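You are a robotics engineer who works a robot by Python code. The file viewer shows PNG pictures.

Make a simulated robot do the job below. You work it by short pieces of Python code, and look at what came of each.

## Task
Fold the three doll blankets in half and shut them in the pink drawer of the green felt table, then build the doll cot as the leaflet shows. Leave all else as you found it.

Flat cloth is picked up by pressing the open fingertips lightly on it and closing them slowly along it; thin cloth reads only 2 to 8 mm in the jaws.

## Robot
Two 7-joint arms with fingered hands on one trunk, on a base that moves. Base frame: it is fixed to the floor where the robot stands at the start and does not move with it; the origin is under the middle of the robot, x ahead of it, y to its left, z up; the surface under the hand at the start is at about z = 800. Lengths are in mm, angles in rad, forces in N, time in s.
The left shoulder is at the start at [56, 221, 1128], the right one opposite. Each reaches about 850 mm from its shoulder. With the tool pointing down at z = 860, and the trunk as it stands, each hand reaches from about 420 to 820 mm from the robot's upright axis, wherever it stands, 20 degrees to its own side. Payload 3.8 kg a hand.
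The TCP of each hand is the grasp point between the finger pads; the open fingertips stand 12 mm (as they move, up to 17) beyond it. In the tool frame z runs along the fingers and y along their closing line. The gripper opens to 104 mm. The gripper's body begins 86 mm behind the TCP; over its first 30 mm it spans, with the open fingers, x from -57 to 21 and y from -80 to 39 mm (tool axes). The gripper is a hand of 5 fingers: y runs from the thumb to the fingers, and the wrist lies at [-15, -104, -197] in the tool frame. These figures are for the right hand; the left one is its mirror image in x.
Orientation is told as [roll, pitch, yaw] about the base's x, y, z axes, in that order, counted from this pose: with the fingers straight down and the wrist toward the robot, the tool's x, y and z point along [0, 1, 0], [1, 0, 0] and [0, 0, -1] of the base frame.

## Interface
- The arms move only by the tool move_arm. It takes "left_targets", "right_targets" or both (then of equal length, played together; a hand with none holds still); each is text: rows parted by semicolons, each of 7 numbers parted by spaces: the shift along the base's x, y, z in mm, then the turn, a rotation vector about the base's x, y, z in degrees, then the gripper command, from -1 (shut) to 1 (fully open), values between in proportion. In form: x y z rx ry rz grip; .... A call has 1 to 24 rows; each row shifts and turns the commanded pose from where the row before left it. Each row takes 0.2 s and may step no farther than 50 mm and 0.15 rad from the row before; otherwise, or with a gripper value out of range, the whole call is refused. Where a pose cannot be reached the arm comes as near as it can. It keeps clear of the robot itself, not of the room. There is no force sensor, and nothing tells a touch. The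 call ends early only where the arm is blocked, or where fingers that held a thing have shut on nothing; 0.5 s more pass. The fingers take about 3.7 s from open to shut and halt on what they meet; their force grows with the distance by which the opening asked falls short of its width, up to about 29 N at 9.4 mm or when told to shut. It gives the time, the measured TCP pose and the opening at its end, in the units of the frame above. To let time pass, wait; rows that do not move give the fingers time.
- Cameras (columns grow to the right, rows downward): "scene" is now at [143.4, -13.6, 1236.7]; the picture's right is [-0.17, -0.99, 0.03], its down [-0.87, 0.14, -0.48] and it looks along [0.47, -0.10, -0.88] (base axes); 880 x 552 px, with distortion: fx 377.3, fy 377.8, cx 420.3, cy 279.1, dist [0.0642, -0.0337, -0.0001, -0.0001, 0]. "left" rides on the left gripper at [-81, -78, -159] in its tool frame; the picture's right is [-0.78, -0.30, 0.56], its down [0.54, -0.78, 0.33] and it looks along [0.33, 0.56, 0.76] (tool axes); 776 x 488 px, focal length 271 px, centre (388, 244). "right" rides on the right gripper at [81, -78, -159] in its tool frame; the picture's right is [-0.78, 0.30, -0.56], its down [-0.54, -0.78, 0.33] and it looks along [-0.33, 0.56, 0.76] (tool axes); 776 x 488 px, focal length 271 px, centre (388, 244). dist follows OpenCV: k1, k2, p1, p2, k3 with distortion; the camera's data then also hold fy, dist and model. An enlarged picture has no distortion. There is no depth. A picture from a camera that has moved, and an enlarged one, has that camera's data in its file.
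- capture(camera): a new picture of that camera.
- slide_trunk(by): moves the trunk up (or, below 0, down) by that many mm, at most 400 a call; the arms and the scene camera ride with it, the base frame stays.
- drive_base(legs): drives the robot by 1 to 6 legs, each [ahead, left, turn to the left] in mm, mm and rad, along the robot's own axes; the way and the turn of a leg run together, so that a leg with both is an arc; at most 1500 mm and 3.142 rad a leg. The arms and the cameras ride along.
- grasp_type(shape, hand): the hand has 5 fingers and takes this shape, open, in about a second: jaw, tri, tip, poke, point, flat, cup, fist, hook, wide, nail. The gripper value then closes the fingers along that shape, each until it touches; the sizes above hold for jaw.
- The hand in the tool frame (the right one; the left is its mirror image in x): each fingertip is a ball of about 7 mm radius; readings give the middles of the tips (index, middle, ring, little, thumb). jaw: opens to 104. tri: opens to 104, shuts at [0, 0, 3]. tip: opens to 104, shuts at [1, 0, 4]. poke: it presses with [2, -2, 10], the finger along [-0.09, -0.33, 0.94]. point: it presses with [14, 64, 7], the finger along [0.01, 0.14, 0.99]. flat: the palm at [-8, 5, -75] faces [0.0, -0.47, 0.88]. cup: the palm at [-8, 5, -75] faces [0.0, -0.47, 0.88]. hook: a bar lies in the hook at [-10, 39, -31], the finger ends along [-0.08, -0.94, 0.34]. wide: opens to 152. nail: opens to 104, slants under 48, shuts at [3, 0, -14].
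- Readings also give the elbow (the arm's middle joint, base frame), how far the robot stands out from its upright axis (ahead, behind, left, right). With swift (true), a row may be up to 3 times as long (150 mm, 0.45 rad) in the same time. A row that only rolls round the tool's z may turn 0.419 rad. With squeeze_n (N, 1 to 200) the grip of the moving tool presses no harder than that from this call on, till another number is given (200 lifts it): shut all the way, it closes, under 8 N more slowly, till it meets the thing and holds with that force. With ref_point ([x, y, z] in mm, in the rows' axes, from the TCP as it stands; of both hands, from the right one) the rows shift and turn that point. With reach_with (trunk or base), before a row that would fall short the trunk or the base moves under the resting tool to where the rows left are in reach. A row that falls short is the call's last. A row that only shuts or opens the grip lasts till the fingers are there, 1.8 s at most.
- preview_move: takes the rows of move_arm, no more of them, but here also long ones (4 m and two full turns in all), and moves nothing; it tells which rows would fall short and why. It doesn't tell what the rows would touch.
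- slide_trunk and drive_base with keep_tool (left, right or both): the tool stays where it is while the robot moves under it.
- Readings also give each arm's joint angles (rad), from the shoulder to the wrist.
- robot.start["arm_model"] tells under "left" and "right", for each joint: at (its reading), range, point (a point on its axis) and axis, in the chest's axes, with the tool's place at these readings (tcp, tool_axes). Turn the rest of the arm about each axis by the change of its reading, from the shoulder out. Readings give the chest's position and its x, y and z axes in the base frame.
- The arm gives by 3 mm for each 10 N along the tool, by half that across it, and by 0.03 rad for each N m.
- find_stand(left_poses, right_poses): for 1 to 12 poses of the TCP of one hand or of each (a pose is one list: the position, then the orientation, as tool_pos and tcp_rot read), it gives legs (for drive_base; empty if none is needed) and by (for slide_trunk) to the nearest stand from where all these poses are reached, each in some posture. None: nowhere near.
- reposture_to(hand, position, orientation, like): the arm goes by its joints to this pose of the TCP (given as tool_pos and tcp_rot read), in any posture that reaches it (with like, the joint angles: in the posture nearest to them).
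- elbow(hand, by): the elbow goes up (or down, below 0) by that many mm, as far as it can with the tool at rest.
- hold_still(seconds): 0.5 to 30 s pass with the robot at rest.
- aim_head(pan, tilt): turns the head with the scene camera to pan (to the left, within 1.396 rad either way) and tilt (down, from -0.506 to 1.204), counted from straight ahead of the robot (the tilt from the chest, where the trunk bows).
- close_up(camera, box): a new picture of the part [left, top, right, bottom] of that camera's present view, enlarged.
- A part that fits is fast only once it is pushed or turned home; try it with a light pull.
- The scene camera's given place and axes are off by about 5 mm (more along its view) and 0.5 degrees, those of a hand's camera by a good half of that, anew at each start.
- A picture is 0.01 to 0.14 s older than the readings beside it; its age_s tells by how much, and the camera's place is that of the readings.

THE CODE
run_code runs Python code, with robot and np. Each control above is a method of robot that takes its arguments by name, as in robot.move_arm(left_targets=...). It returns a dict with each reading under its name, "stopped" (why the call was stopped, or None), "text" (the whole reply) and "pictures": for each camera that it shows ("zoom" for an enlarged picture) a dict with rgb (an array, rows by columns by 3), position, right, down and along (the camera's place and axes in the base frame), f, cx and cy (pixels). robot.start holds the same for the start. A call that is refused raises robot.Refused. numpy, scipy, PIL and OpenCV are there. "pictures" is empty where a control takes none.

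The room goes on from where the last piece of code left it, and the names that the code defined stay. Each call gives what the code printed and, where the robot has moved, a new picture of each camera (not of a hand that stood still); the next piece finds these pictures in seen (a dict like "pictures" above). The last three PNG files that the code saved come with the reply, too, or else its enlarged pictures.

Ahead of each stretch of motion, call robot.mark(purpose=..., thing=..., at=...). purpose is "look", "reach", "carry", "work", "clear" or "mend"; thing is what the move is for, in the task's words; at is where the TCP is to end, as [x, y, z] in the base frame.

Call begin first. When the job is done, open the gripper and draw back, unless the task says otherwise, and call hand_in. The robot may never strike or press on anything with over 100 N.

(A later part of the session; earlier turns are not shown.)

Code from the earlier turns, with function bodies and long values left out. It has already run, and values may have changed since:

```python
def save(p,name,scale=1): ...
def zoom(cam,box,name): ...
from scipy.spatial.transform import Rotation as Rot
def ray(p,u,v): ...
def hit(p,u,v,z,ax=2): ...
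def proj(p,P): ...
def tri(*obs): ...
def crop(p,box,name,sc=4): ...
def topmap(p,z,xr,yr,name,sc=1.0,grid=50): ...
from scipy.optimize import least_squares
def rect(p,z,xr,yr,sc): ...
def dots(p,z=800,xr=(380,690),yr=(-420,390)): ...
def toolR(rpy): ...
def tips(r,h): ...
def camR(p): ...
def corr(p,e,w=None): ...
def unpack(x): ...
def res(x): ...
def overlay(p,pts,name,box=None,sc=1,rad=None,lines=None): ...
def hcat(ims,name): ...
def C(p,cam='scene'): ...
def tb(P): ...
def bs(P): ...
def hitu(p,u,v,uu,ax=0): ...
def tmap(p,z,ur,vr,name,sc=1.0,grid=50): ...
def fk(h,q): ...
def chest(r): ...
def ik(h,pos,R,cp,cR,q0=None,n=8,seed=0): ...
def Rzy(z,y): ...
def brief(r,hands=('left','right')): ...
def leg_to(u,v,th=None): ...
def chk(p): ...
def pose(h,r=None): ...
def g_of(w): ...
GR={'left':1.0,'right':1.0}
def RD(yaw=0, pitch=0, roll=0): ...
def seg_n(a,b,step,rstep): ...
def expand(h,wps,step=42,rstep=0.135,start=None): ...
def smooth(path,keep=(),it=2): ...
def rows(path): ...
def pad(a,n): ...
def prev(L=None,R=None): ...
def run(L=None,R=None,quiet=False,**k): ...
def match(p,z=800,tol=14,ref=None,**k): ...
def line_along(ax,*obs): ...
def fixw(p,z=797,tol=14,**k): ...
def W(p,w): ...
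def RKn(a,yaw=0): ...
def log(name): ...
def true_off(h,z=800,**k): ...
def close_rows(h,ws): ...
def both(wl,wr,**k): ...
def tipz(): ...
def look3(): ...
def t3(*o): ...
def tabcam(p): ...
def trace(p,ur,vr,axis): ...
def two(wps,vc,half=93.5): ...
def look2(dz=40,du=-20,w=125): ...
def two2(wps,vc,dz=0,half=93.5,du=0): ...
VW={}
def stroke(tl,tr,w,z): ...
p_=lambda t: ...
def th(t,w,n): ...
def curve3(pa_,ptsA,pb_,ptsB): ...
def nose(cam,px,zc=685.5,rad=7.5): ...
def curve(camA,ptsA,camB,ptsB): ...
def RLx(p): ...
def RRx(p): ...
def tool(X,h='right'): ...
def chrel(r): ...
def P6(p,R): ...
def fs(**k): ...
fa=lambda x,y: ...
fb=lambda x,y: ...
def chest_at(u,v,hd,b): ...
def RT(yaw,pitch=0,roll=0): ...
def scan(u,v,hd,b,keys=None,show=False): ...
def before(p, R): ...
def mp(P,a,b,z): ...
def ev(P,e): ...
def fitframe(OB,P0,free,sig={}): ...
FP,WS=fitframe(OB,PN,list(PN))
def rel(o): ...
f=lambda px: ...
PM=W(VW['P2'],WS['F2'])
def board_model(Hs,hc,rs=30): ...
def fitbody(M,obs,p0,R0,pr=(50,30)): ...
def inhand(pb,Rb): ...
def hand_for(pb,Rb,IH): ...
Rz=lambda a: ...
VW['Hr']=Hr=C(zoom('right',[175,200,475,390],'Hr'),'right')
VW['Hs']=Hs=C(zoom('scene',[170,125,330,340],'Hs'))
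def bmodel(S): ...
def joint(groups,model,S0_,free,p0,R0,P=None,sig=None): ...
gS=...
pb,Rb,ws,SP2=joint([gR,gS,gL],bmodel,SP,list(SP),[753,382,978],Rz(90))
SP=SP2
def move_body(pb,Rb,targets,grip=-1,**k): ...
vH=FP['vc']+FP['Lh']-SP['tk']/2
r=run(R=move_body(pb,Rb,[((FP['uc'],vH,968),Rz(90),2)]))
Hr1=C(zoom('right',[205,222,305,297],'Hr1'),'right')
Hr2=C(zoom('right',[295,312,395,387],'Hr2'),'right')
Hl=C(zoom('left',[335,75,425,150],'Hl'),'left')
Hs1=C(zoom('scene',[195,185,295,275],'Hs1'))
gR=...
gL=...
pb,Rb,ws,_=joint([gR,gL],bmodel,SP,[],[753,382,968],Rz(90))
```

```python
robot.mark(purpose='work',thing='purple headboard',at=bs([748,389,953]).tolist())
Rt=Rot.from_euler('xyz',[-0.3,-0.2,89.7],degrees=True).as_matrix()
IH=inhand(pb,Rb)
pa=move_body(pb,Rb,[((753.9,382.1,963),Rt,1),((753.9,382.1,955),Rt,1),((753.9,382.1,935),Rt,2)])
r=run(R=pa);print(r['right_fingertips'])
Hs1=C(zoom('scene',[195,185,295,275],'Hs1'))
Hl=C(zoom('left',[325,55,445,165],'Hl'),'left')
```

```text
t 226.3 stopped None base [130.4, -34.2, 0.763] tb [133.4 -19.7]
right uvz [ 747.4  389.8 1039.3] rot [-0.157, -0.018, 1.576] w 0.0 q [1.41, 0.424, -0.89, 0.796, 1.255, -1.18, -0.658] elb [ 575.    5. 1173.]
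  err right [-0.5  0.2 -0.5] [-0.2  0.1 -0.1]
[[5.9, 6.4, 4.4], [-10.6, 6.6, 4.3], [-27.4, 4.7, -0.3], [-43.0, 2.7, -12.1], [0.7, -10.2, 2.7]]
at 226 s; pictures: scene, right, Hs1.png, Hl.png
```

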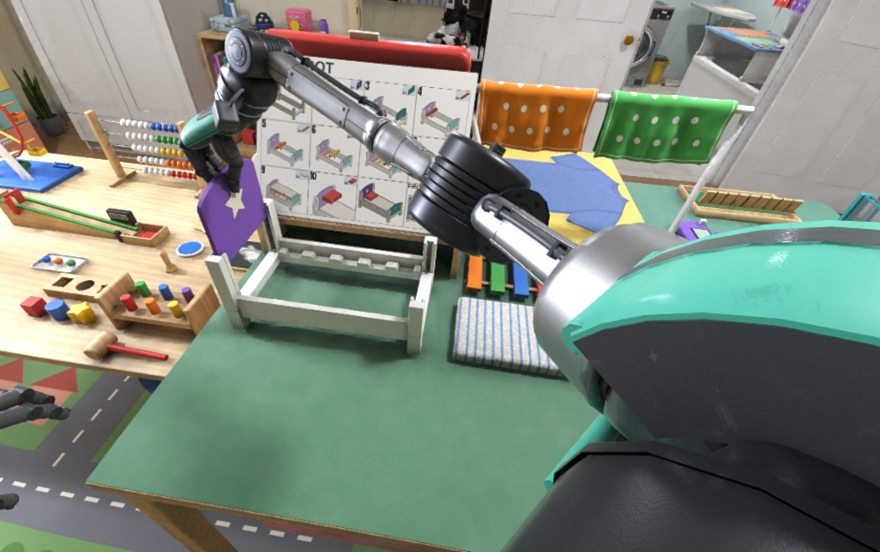

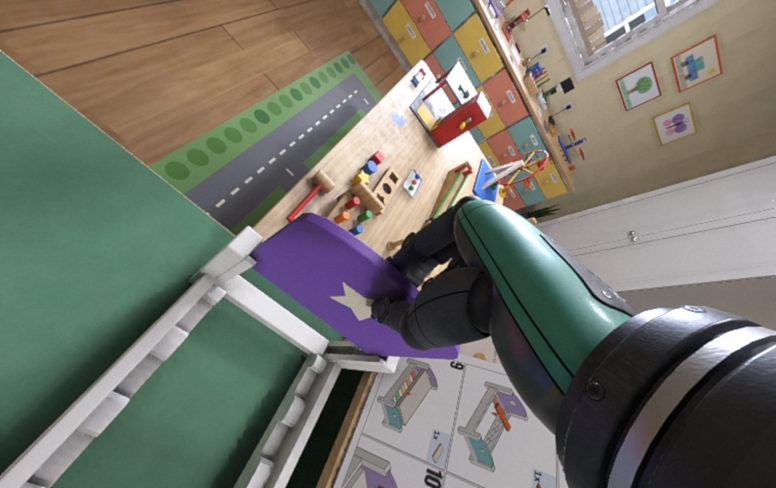

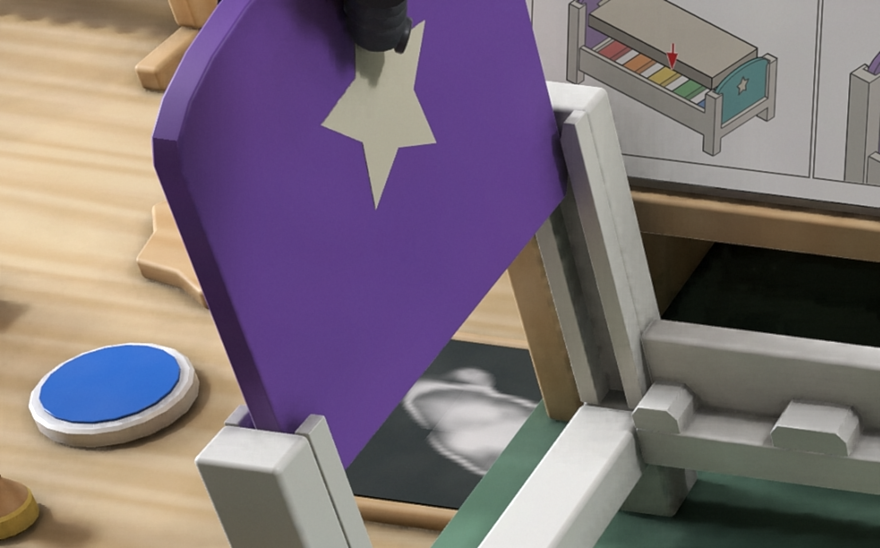

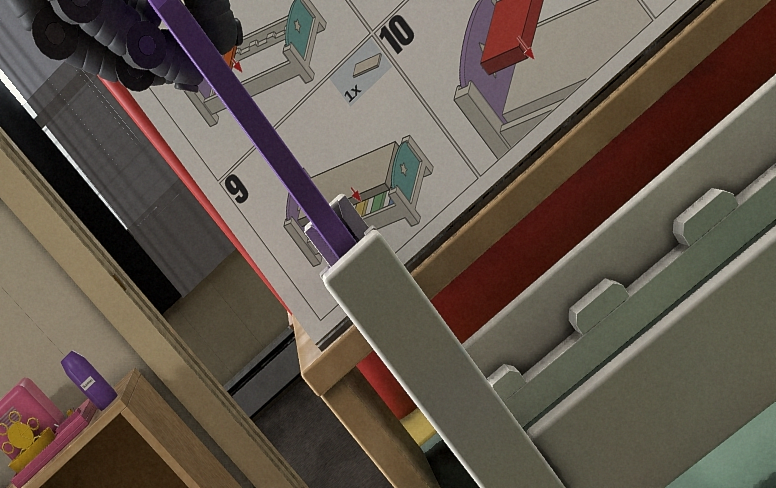

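```python
p1,R1=pa[-1][:2]
pa=expand('right',[(p1+[0,-0.3,-d],None,-1,1) for d in(22,47,68,80,85,88.5)],start=(p1,R1))
r=run(R=pa);print(r['right_fingertips'])
Hs=C(zoom('scene',[180,170,320,340],'Hs'))
Hr=C(zoom('right',[200,200,480,400],'Hr'),'right')
```

```text
t 227.9 stopped None base [130.4, -34.2, 0.763] tb [133.4 -19.7]
right uvz [747.2 389.2 952.9] rot [-0.157, -0.017, 1.578] w 0.0 q [1.288, 0.412, -0.927, 0.752, 1.281, -1.028, -0.726] elb [ 568.    2. 1139.]
  err right [-0.6 -0.1  1.6] [-0.2  0.1 -0. ]
[[5.0, 7.0, 3.7], [-10.4, 5.6, 2.3], [-27.4, 5.1, 1.2], [-43.0, 2.7, -12.1], [0.7, -10.2, 2.7]]
at 228 s; pictures: scene, right, Hs.png, Hr.png
```

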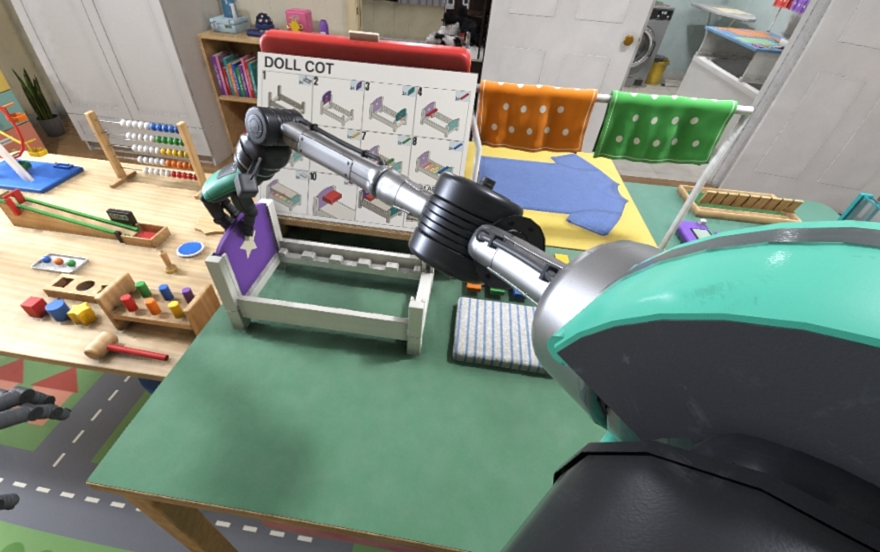

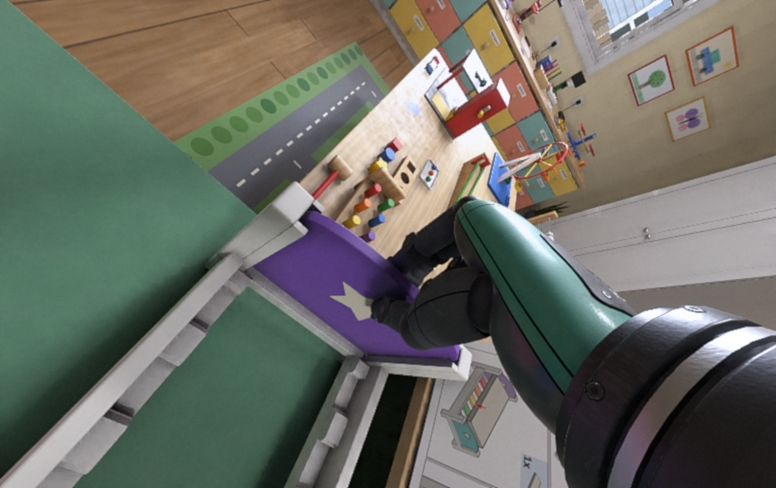

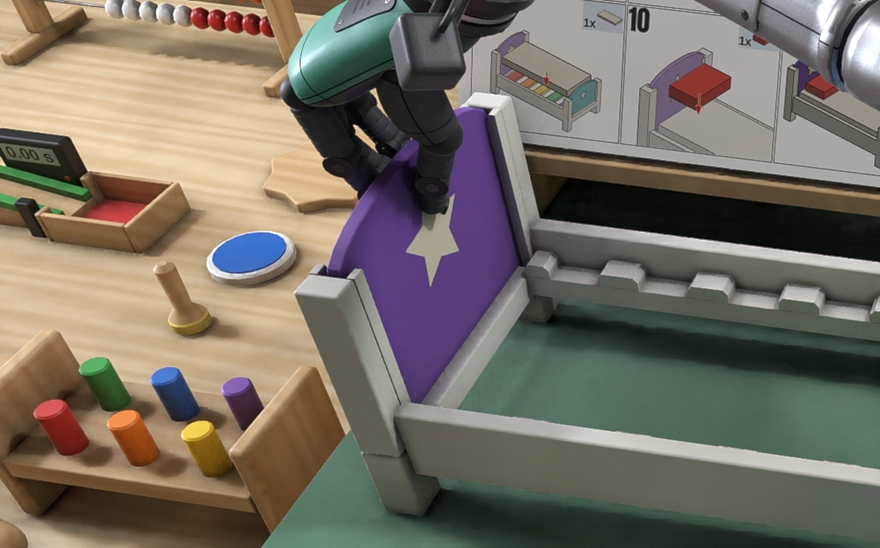

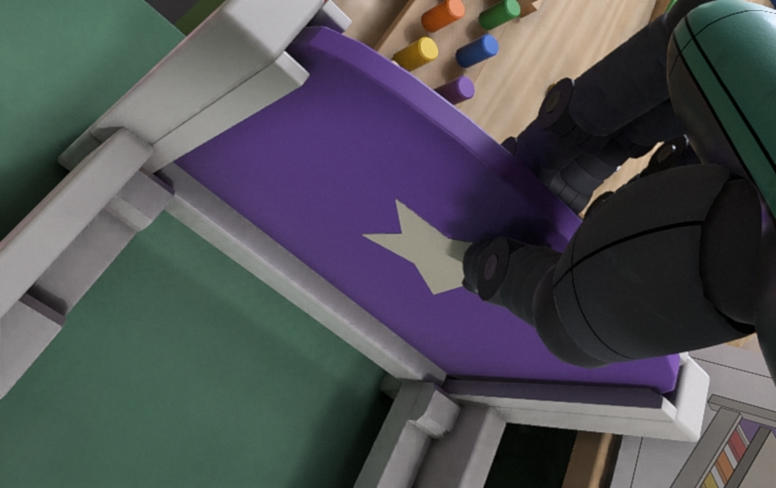

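```python
p2=pa[-1][0]
La=C(zoom('left',[335,75,465,205],'La'),'left')
r=run(R=expand('right',[(p2+[0,0,-4],None,-1,1),(None,None,-1,1)],start=(p2,R1)))
r=run(R=expand('right',[(p2+[0,0,6],None,-1,2)],start=(p2+[0,0,-4],R1)))
Lb=C(zoom('left',[335,75,465,205],'Lb'),'left')
Hr=C(zoom('right',[200,200,480,400],'Hr'),'right')
```

```text
t 228.4 stopped None base [130.4, -34.2, 0.763] tb [133.4 -19.7]
right uvz [747.1 389.6 952.5] rot [-0.161, -0.021, 1.578] w 0.0 q [1.286, 0.41, -0.925, 0.749, 1.281, -1.023, -0.73] elb [ 568.    2. 1139.]
  err right [-0.8  0.3  5.2] [ 0.  -0.2 -0. ]
t 229.2 stopped None base [130.4, -34.2, 0.763] tb [133.4 -19.7]
right uvz [747.  389.3 956.9] rot [-0.155, -0.016, 1.578] w 0.0 q [1.293, 0.415, -0.923, 0.759, 1.278, -1.038, -0.719] elb [ 569.    1. 1141.]
  err right [-0.9  0.  -0.4] [-0.3  0.2 -0. ]
at 229 s; pictures: scene, right, La.png, Lb.png, Hr.png
```

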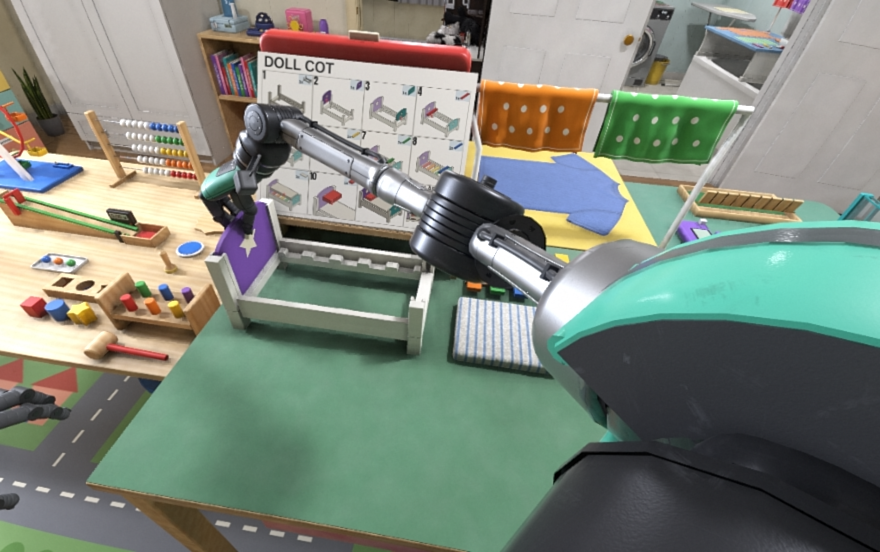

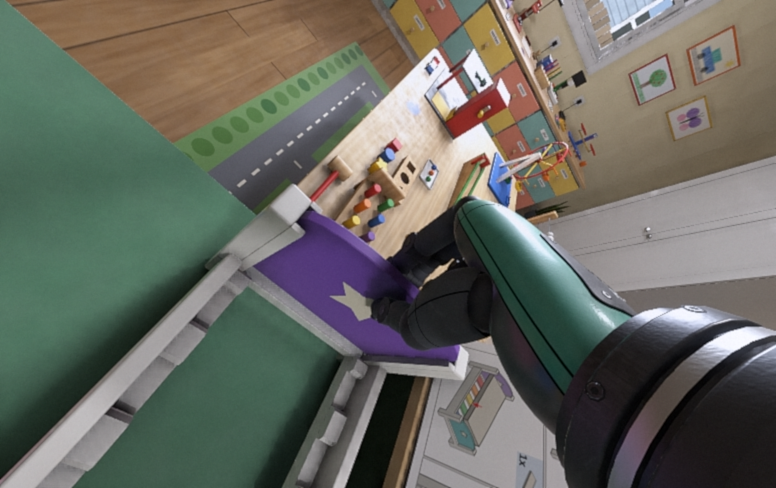

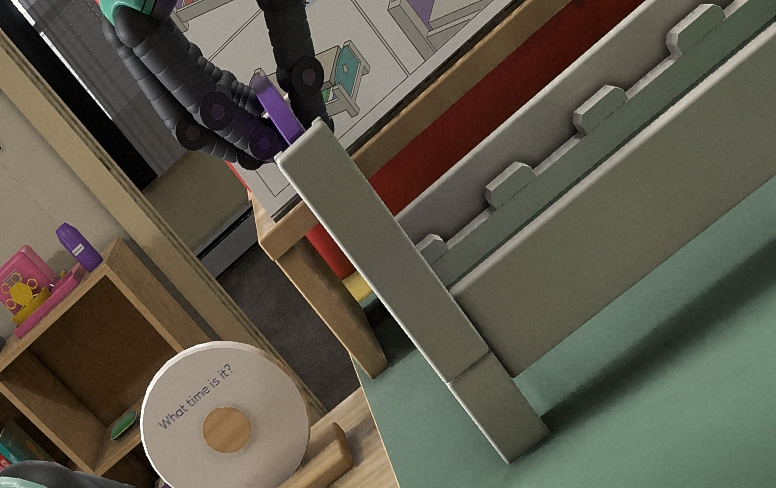

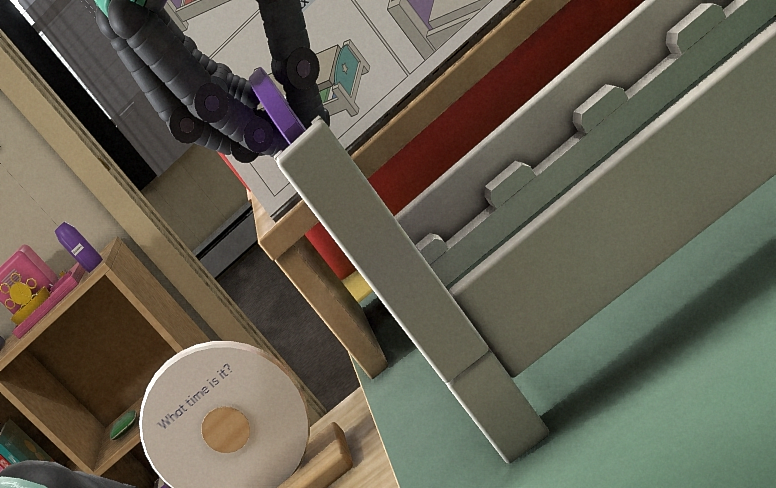

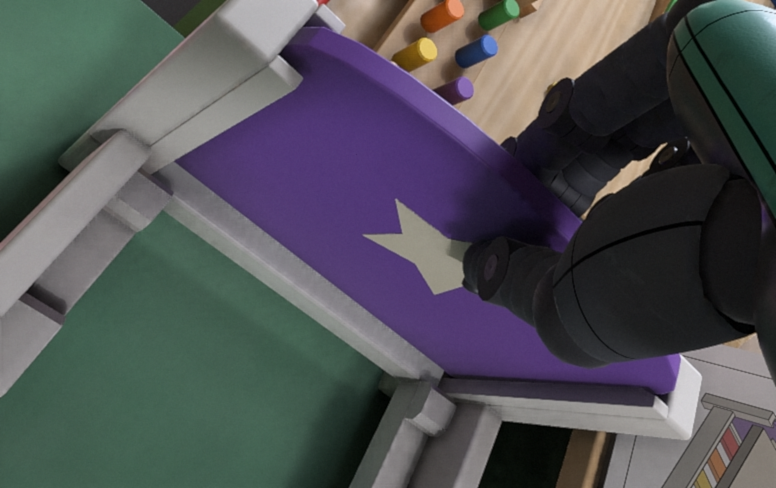

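```python
r=run(R=expand('right',[(p2+[0,0,0.8],None,-1,1)],start=(p2+[0,0,6],R1)))
robot.mark(purpose='clear',thing='purple headboard',at=bs([750,375,1015]).tolist())
r=run(R=expand('right',[(None,None,g_of(34),1),(p2+[0,0,30],None,g_of(42),1),(p2+[0,-5,58],None,g_of(50),1),(p2+[3,-35,75],None,g_of(58),1)],start=(p2+[0,0,0.8],R1)))
r=robot.grasp_type(shape='tri',hand='right');brief(r,['right']);GR['right']=1.0;print(r['right_fingertips'])
Hs=C(zoom('scene',[180,170,320,340],'Hs'))
```

```text
t 229.8 stopped None base [130.4, -34.2, 0.763] tb [133.4 -19.7]
right uvz [747.6 389.4 953. ] rot [-0.157, -0.017, 1.578] w 0.0 q [1.288, 0.41, -0.922, 0.75, 1.278, -1.031, -0.728] elb [ 568.    2. 1139.]
  err right [-0.3  0.1  0.9] [-0.2  0.1 -0. ]
t 232.9 stopped None base [130.4, -34.2, 0.763] tb [133.4 -19.7]
right uvz [ 750.8  354.2 1026.5] rot [-0.155, -0.017, 1.576] w 55.6 q [1.316, 0.565, -0.878, 1.002, 1.279, -1.185, -0.611] elb [ 590.  -37. 1154.]
  err right [-0.1 -0.1  0.2] [-0.2  0.2 -0.1]
t 233.8 stopped None base [130.4, -34.2, 0.763] tb [133.4 -19.7]
right uvz [ 750.6  354.1 1026.5] rot [-0.155, -0.017, 1.576] w 101.8 q [1.316, 0.565, -0.878, 1.002, 1.279, -1.185, -0.609] elb [ 590.  -37. 1154.]
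[[8.2, 57.7, 2.8], [-8.1, 58.6, 3.9], [-25.2, -7.5, -50.3], [-37.0, -9.4, -58.0], [0.5, -59.2, 1.5]]
at 234 s; pictures: scene, right, Hs.png
```

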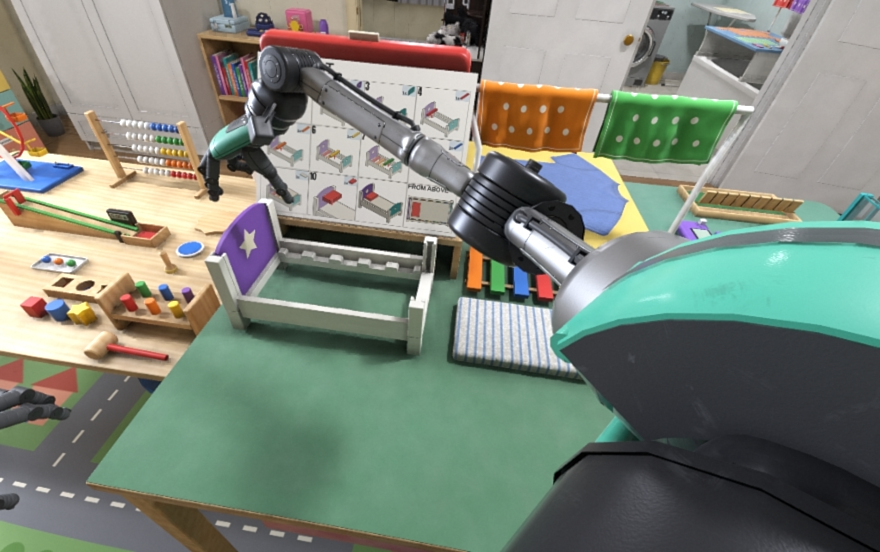

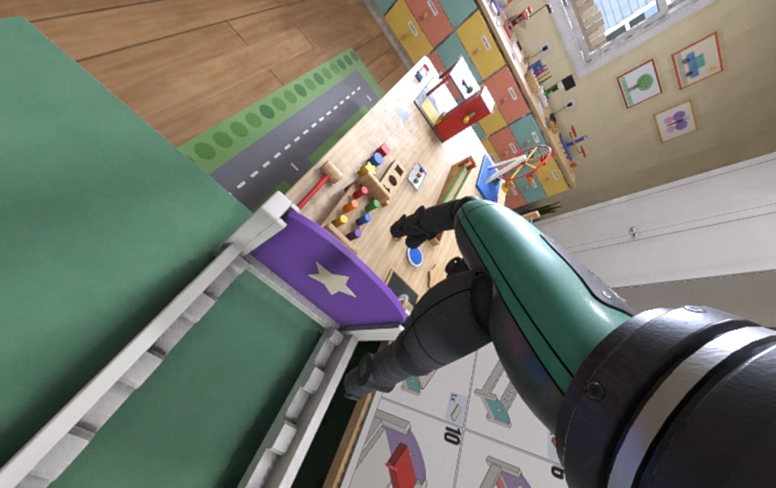

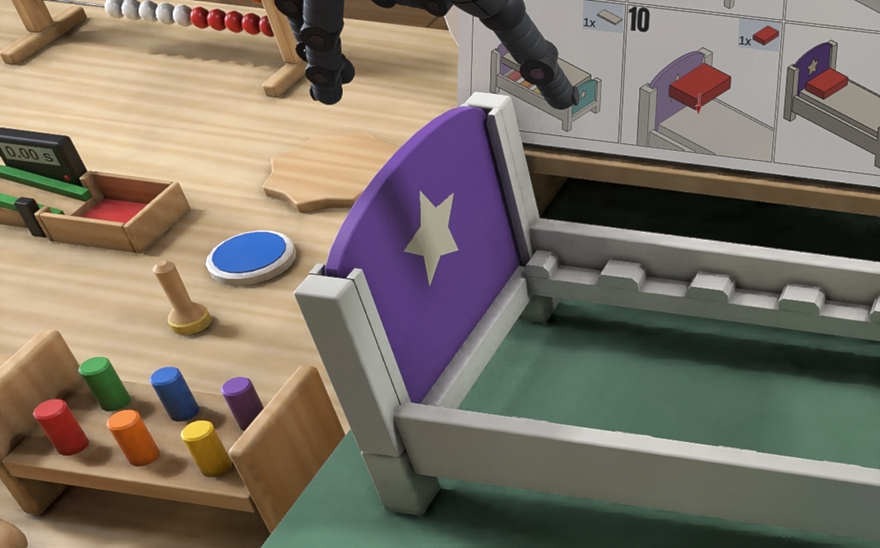

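```python
R0_=RD(0,0,-3)
pa=smooth(expand('right',[((760,150,1020),RD(72,0,-6),g_of(75),5),((790,-110,1000),RD(35,0,-4),g_of(45),6),((850,-325,965),RD(4,0,-3),g_of(34),5),((866,-364,943),R0_,None,1),((868.3,-369,920),None,None,1)]),it=1)
q=prev(R=pa+expand('right',[((868.3,-369,872),None,None,1),((868.3,-369,930),None,None,1),((790,-150,985),RD(45,0,-3),None,2),((753,56,1005),RD(90,0,-3),None,2),((753,56,912),None,None,1)],start=pa[-1][:2])[1:])
if 'every row is in reach' in q['text']:
    robot.mark(purpose='reach',thing='teal footboard',at=bs([868.3,-369,873]).tolist())
    r=run(R=pa);print(r['right_fingertips'])
    B1=C(zoom('right',[200,200,480,400],'B1'),'right')
    B2=C(zoom('scene',[575,215,705,325],'B2'))
```

```text
every row is in reach
right fingertips at the last pose, as now bent (base frame): [[752.0, 32.0, 909.0], [769.0, 30.0, 908.0], [776.0, -37.0, 964.0], [787.0, -39.0, 972.0], [748.0, -85.0, 910.0]]
t 238.0 stopped None base [130.4, -34.2, 0.763] tb [133.4 -19.7]
right uvz [ 867.9 -369.6  920.6] rot [-0.051, 0.0, -0.106] w 33.9 q [0.922, 2.042, -1.592, 1.426, 1.756, -0.358, 0.328] elb [ 482. -378. 1289.]
  err right [-0.4 -0.6  0.6] [0.1 0.  0.2]
[[7.7, 24.1, 4.3], [-9.3, 24.4, 3.6], [-24.8, -7.0, -54.7], [-36.3, -8.5, -62.6], [-0.6, -24.0, 4.0]]
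at 238 s; pictures: scene, right, B1.png, B2.png
```

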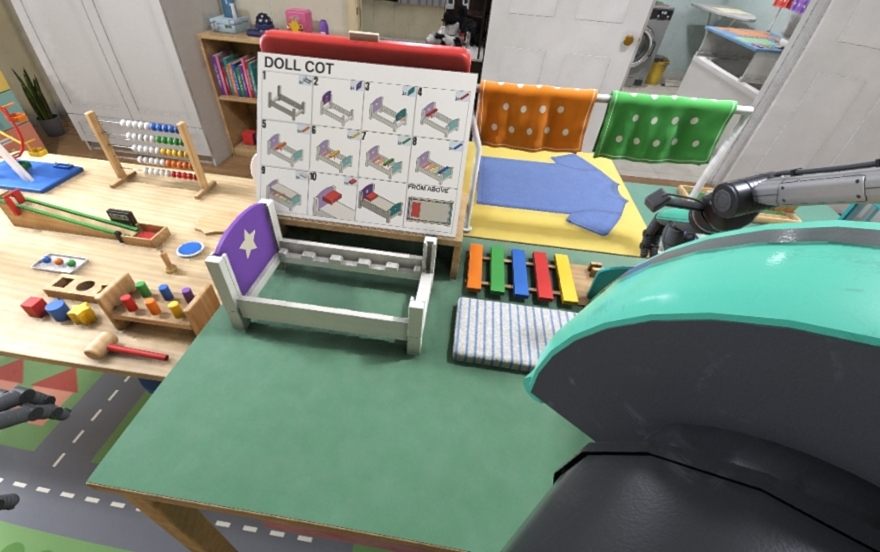

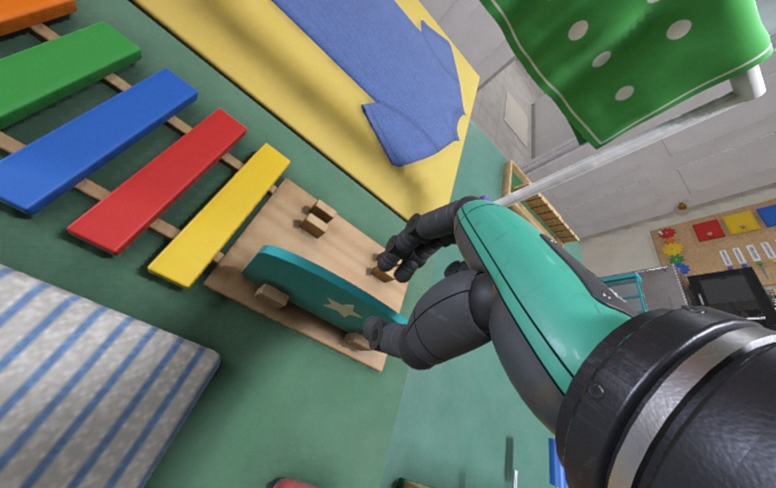

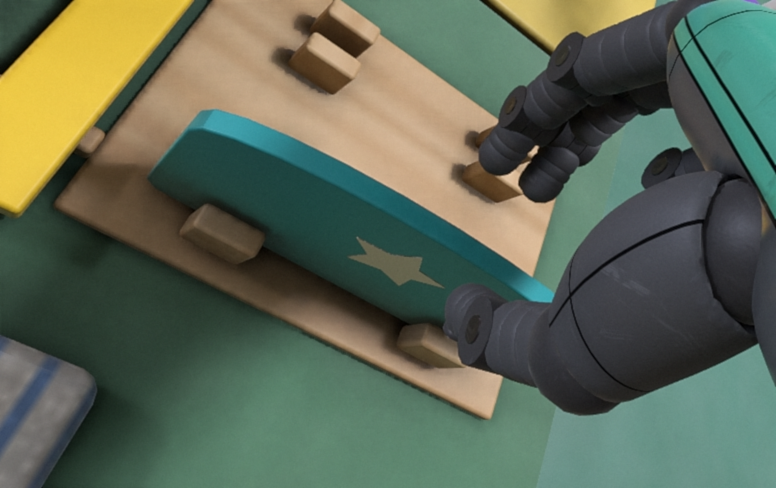

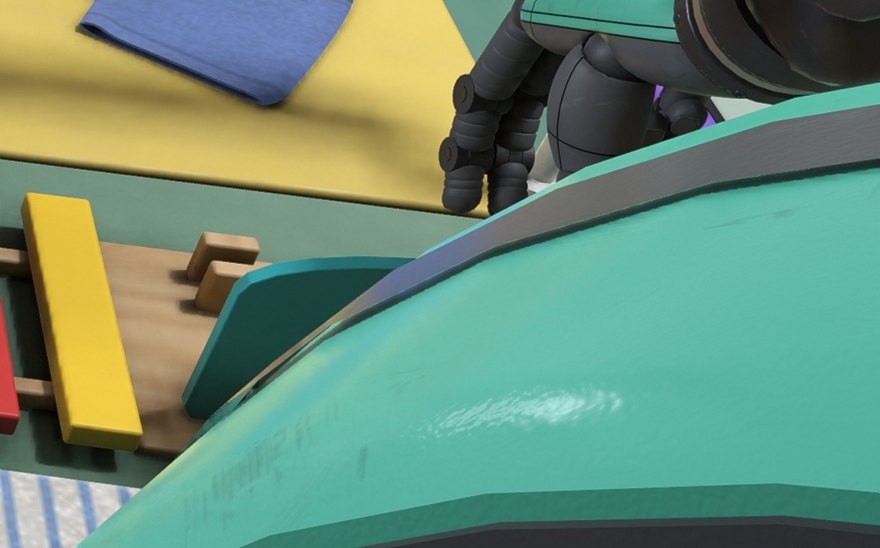

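```python
log('teal hover')
T_=dict(top=((655,180),(422,258)),left=((620,198),(355,236)),right=((676,200),(445,288)),bl=((625,221),(348,257)),br=((657,224),(399,286)))
for k,(a,b) in T_.items(): print(k,t3((PM,*a),(B1,*b)))
print('sL',t3((PM,525,176),(B1,191,125)),'bL',t3((PM,501,254),(B1,148,179)))
VW['SL1']=C(zoom('right',[0,0,300,300],'SL1'),'right')
VW['SL2']=C(zoom('scene',[450,235,600,315],'SL2'))
VW['M1']=C(zoom('right',[0,250,330,488],'M1'),'right')
```

```text
top (array([ 863.4, -367.7,  882.7]), array([0.4, 0.4]))
left (array([ 864.7, -350.1,  865.2]), array([0.1, 0.1]))
right (array([ 864.3, -387.7,  866.4]), array([0.9, 0.9]))
bl (array([ 862.9, -357.8,  847.3]), array([0.7, 0.7]))
br (array([ 863.6, -380.9,  845.6]), array([0.1, 0.1]))
sL (array([ 864.5, -285.2,  879. ]), array([1.3, 1.3])) bL (array([ 864.9, -286.6,  810. ]), array([1.5, 1.5]))
at 238 s; pictures: SL1.png, SL2.png, M1.png
```

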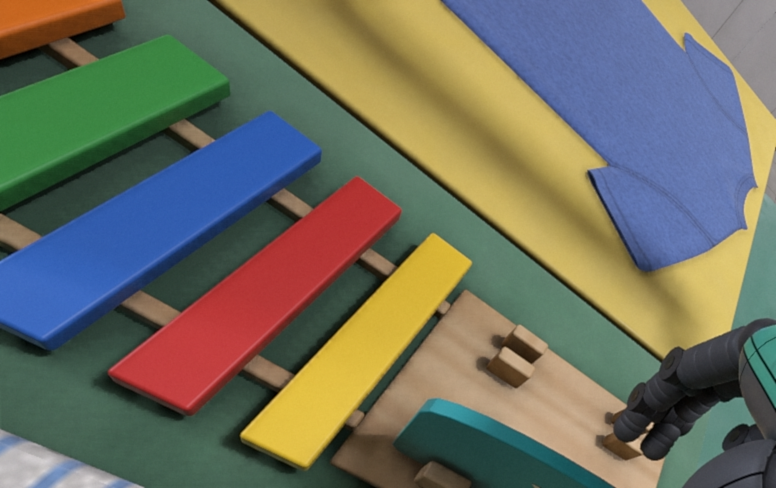

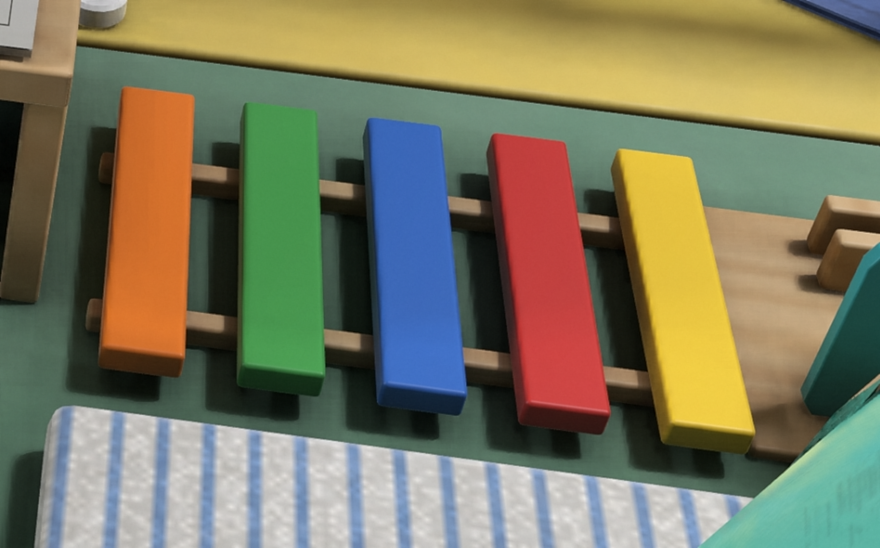

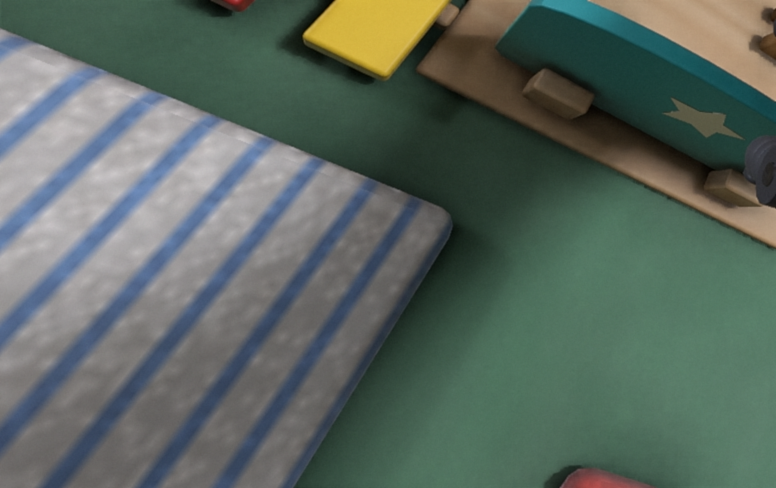

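```python
gp=np.array([868.1,-368.6,875.])
r=run(R=expand('right',[(gp+[0,0,22],R0_,g_of(28),1),(gp+[0,0,6],None,g_of(23),1),(gp,None,g_of(18),1),(None,None,-1,1),(None,None,-1,1)]),squeeze_n=22)
print(r['right_fingertips'])
B1=C(zoom('right',[230,230,480,400],'B1'),'right')
ST_=dict(SP,Hs=75,rs=20,hc=57)
pb=np.array([864,-368.7,804.5]);Rb=np.eye(3);IH=inhand(pb,Rb)
vF=FP['vc']-FP['Lh']-SP['tk']/2
way=[((864,-368.7,814),0,1),((864,-368.7,838),0,1),((858,-358,868),2,1),((838,-315,895),12,2),((798,-200,926),38,4),((762,-60,942),72,5),((753.5,25,941),88,3),((753.5,vF-5,938),90,1),((753.5,vF,935),90,1)]
pa=smooth(expand('right',[(*hand_for(p,Rz(a),IH),-1,n) for p,a,n in way]),it=1,keep=(1,2))
q=prev(R=pa)
```

```text
t 240.6 stopped None base [130.4, -34.2, 0.763] tb [133.4 -19.7]
right uvz [ 868.5 -368.   874. ] rot [-0.051, 0.0, -0.115] w 2.4 q [0.883, 1.946, -1.67, 1.368, 1.719, -0.248, 0.414] elb [ 502. -368. 1272.]
  err right [ 0.4  0.6 -1. ] [ 0.1 -0.  -0.3]
[[8.6, 7.6, 4.3], [-9.4, 7.7, 4.4], [-23.6, -8.6, -62.1], [-35.8, -8.6, -68.3], [0.5, -9.1, 1.8]]
every row is in reach
right fingertips at the last pose, as now bent (base frame): [[746.0, -17.0, 1000.0], [764.0, -19.0, 1001.0], [774.0, -37.0, 1068.0], [785.0, -38.0, 1075.0], [753.0, -35.0, 1003.0]]
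at 241 s; pictures: scene, right, B1.png
```

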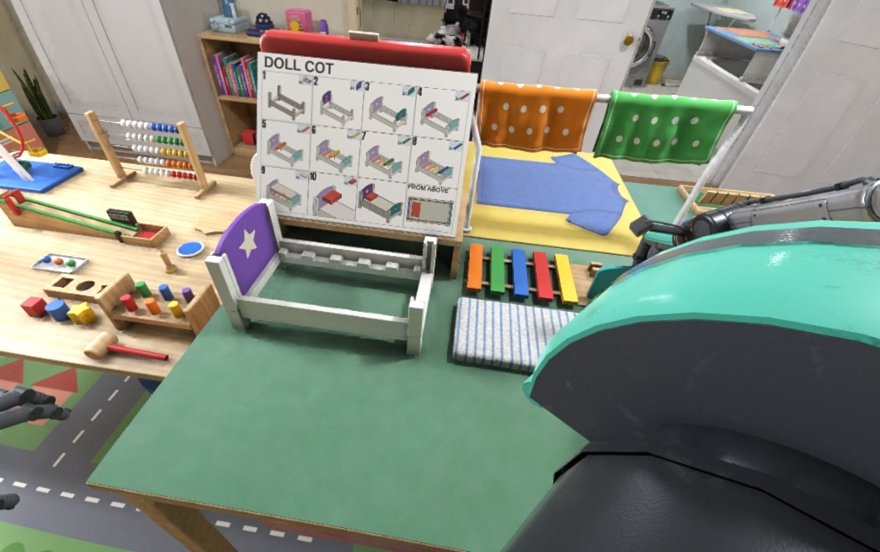

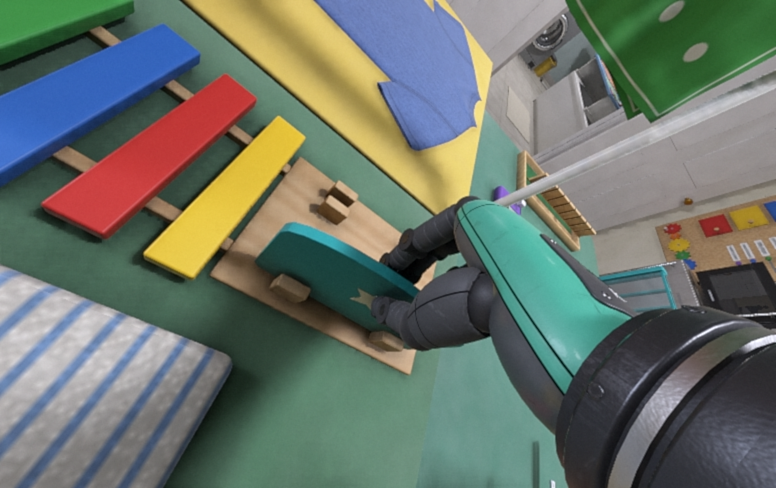

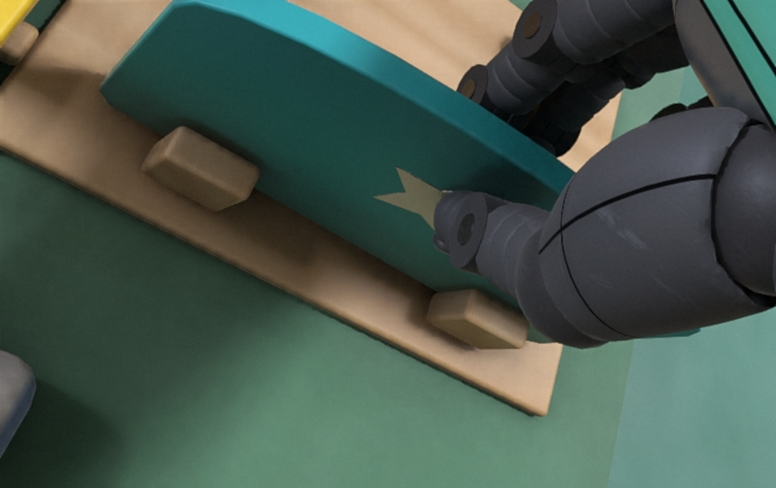

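```python
robot.mark(purpose='carry',thing='teal footboard',at=bs([753,56,918]).tolist())
r=run(R=pa);print(r['right_fingertips'])
Hr=C(zoom('right',[190,200,470,400],'Hr'),'right')
Hs=C(zoom('scene',[345,195,495,360],'Hs'))
```

```text
t 244.8 stopped None base [130.4, -34.2, 0.763] tb [133.4 -19.7]
right uvz [ 752.7   56.4 1005.1] rot [-0.049, -0.001, 1.461] w 0.7 q [1.194, 1.604, -1.178, 1.752, 1.925, -0.951, -0.684] elb [ 561. -313. 1222.]
  err right [-0.  -0.3  0.6] [0.1 0.1 0.3]
[[8.8, 6.4, 3.8], [-5.4, 7.9, 4.3], [-24.8, -5.7, -65.7], [-37.3, -4.9, -70.5], [-0.3, -8.8, 3.7]]
at 245 s; pictures: scene, right, Hr.png, Hs.png
```

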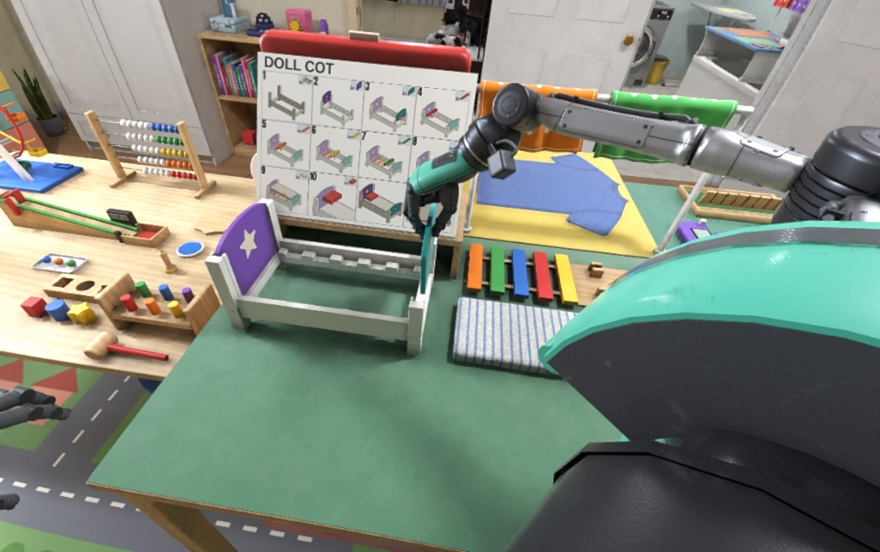

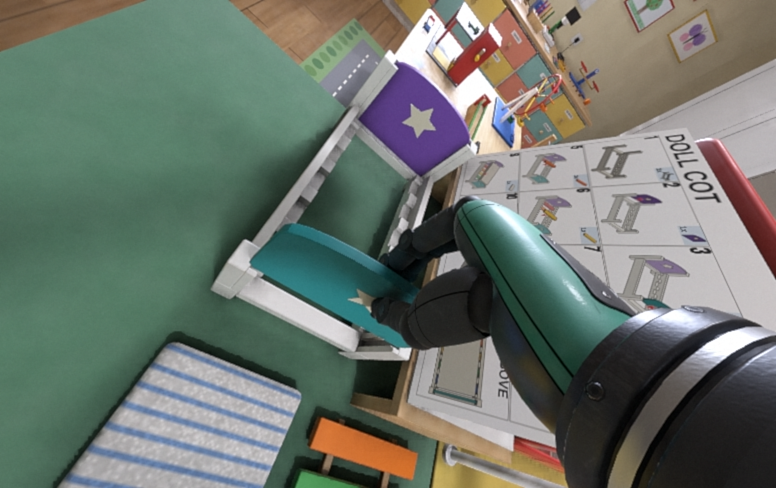

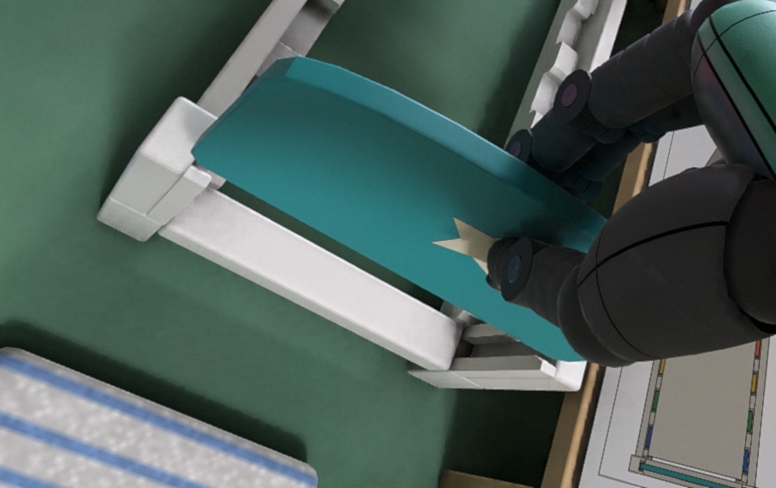

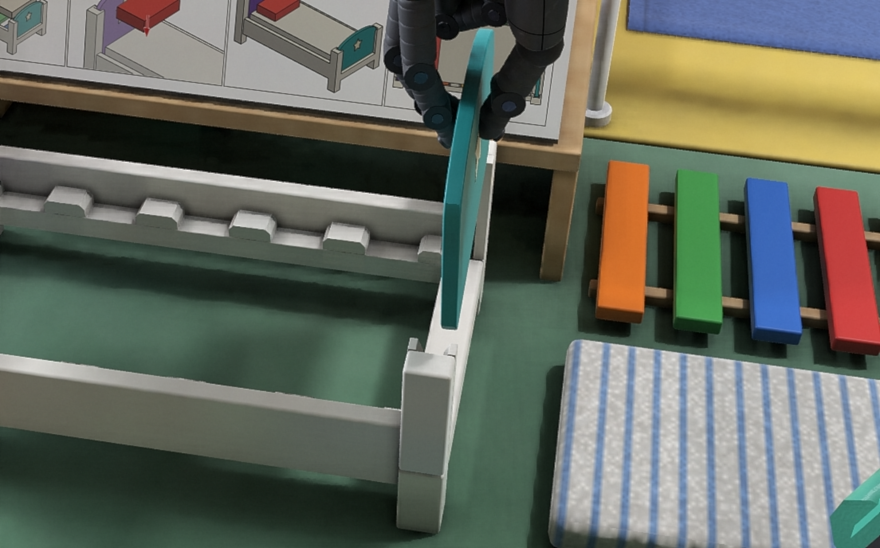

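```python
Hr1=C(zoom('right',[205,215,315,305],'Hr1'),'right')
Hr2=C(zoom('right',[325,285,435,370],'Hr2'),'right')
Hs1=C(zoom('scene',[365,225,485,315],'Hs1'))
```

```text
at 245 s; pictures: Hr1.png, Hr2.png, Hs1.png
```

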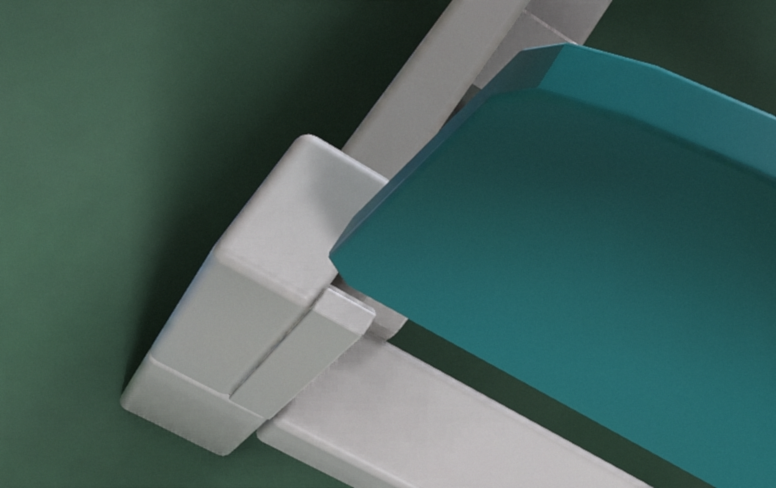

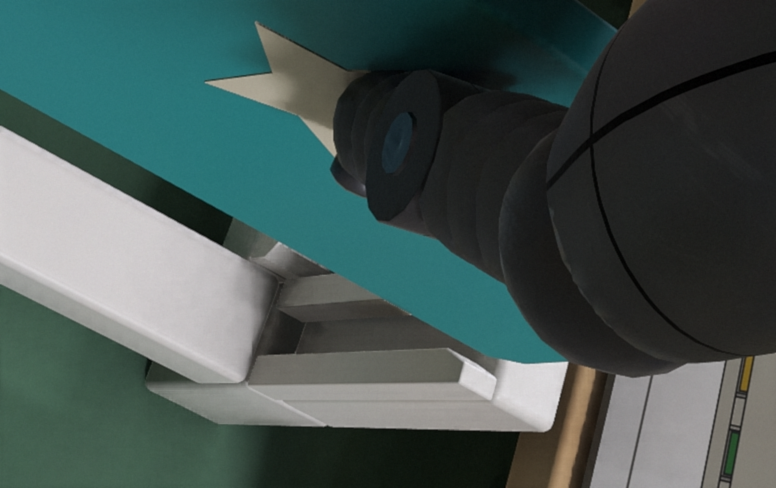

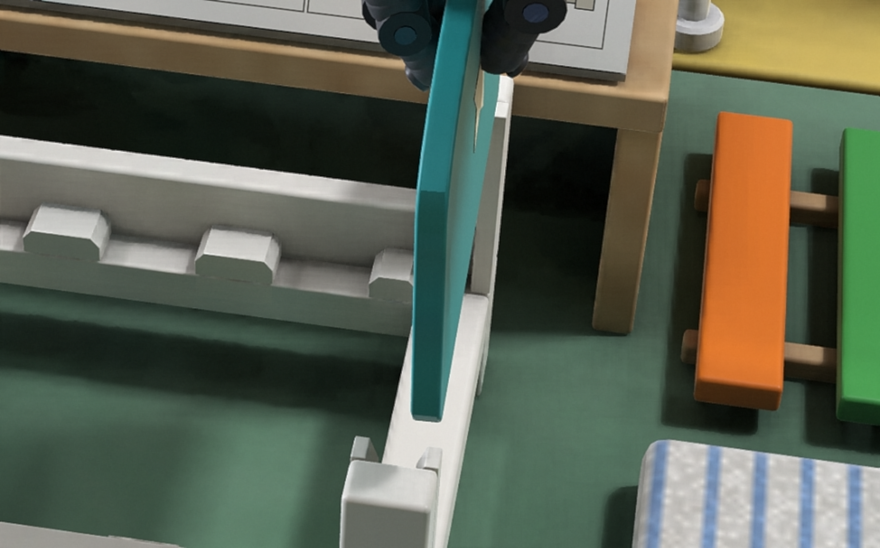

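```python
gR=[(Hr1,[('-Do,-Lh-pw,zf',216,252),('-Do,-Lh+pw,zf',305,131),('-Db,-Lh-pw,zf',309,303),('-Dc,-Lh-pw,zf',362,335),('-Dc,-Lh-pw+ct,zf',376,313),('-Do,-Lh-pw,zs',149,355),('-Dc,-Lh-pw,zs',270,420),('-Do,-Lh-pw,0',119,403),('-Dc,-Lh-pw,0',226,458)],[('bL',329,256),('cL',346,285),('sL',489,96),('sLb',522,50)]),
(Hr2,[('Do,-Lh-pw,zf',550,434),('Dc,-Lh-pw,zf',460,383),('Dc,-Lh-pw+ct,zf',467,360),('Db,-Lh-pw,zf',492,401),('Dc,-Lh-pw,zs',247,385),('Do,-Lh-pw,zs',328,427)],[('cR',486,355),('bR',523,363),('left',255,21),('bl',204,82)])]
gS=[(Hs1,[('-Do,-Lh+pw,zf',341,500),('-Do,-Lh-pw,zf',430,510),('-Db,-Lh+pw,zf',350,460),('-Dc,-Lh+pw,zf',357,436),('-Dc,-Lh-pw,zf',442,449),('Do,-Lh-pw,zf',514,78),('Dc,-Lh-pw,zf',509,117),('Dc,-Lh-pw,zs',489,297)],[('bL',441,420),('bLb',411,416),('sL',449,194),('sLb',416,190),('bl',475,150)])]
pb,Rb,ws,ST_=joint([gR,gS],bmodel,ST_,['Hs','rs','hc'],[753,52,935],Rz(90))
```

```text
fr [2.3 2.1 3.8 3.2 3.5 2.  3.1 2.4 2. ] body [ 6.4  6.6  6.  16.8]
  fr [2.1 0.5 4.2 1.1 0.8 1. ] body [0.8 1.6 3.  2.2]
  fr [2.1 0.5 2.4 2.2 0.7 1.6 2.9 2.7] body [2.  3.2 4.3 4.  2.4]
  cam [ 0.7 -2.5  1.9] [-0.32  0.64  0.34]
  cam [  5.3  -4.1 -11.6] [ 0.56 -0.7   0.  ]
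pose [748.4  46.7 936.2] [ 1.86  0.58 91.21] {'Hs': 76.4, 'rs': 20.9, 'hc': 59.7}
at 245 s; pictures: none, as the robot has not moved
```

```python
wS=np.r_[bs([1.9,1.0,1.2]),bs([-0.08,-0.11,-0.01])]
gR[0]=(Hr1,gR[0][1],[('bL',329,256),('cL',346,285)])
gS=[(W(Hs1,wS),gS[0][1],[('bL',441,420),('bLb',411,416),('sL',449,194),('sLb',416,190),('bl',475,150)]),(W(Hs,wS),[('-Do,-Lh+pw,0',396,528),('-Do,-Lh-pw,0',439,534),('-Do,-Lh+pw,zs',398,469),('-Do,-Lh-pw,zs',443,476)],[])]
pb,Rb,ws,ST2=joint([gR,gS],bmodel,dict(SP,Hs=75,rs=20,hc=57),['Hs','rs','hc'],[753,52,935],Rz(90),sig=[1,0.3])
```

```text
fr [0.9 3.3 4.3 3.2 2.3 2.  3.  1.9 1.3] body [3.5 4.8]
  fr [2.2 1.1 3.9 1.6 1.2 0.6] body [1.9 1.4 1.5 4. ]
  fr [4.2 0.8 4.2 1.7 0.6 1.  3.1 1.6] body [1.4 1.7 1.  0.7 3.6]
  fr [0.8 1.3 2.5 1.5] body []
  cam [ 0.2 -3.4  1.7] [-0.16  0.55  0.35]
  cam [ 0.4 -0.8 -0.1] [-0.08  0.02  0.08]
pose [748.4  46.4 936.4] [ 2.03  1.88 91.15] {'Hs': 78.9, 'rs': 19.6, 'hc': 57.3}
at 245 s; pictures: none, as the robot has not moved
```

```python
r=run(R=move_body(pb,Rb,[((FP['uc'],vF,928.5),Rz(90),2)]));print(r['right_fingertips'])
Hr1=C(zoom('right',[205,215,315,305],'Hr1'),'right')
Hr2=C(zoom('right',[325,285,435,370],'Hr2'),'right')
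Hs1=C(zoom('scene',[365,225,485,315],'Hs1'))
```

```text
t 245.5 stopped None base [130.4, -34.2, 0.763] tb [133.4 -19.7]
right uvz [756.1  59.9 997.3] rot [-0.086, -0.037, 1.442] w 2.8 q [1.175, 1.621, -1.197, 1.778, 1.915, -0.859, -0.688] elb [ 559. -317. 1223.]
  err right [ 0.5  0.1 -0.3] [ 0.1 -0.1 -0. ]
[[7.2, 8.6, 3.4], [-14.0, 7.1, 2.3], [-24.8, -5.7, -65.7], [-37.3, -4.9, -70.5], [-0.3, -8.8, 3.7]]
at 246 s; pictures: scene, right, Hr1.png, Hr2.png, Hs1.png
```

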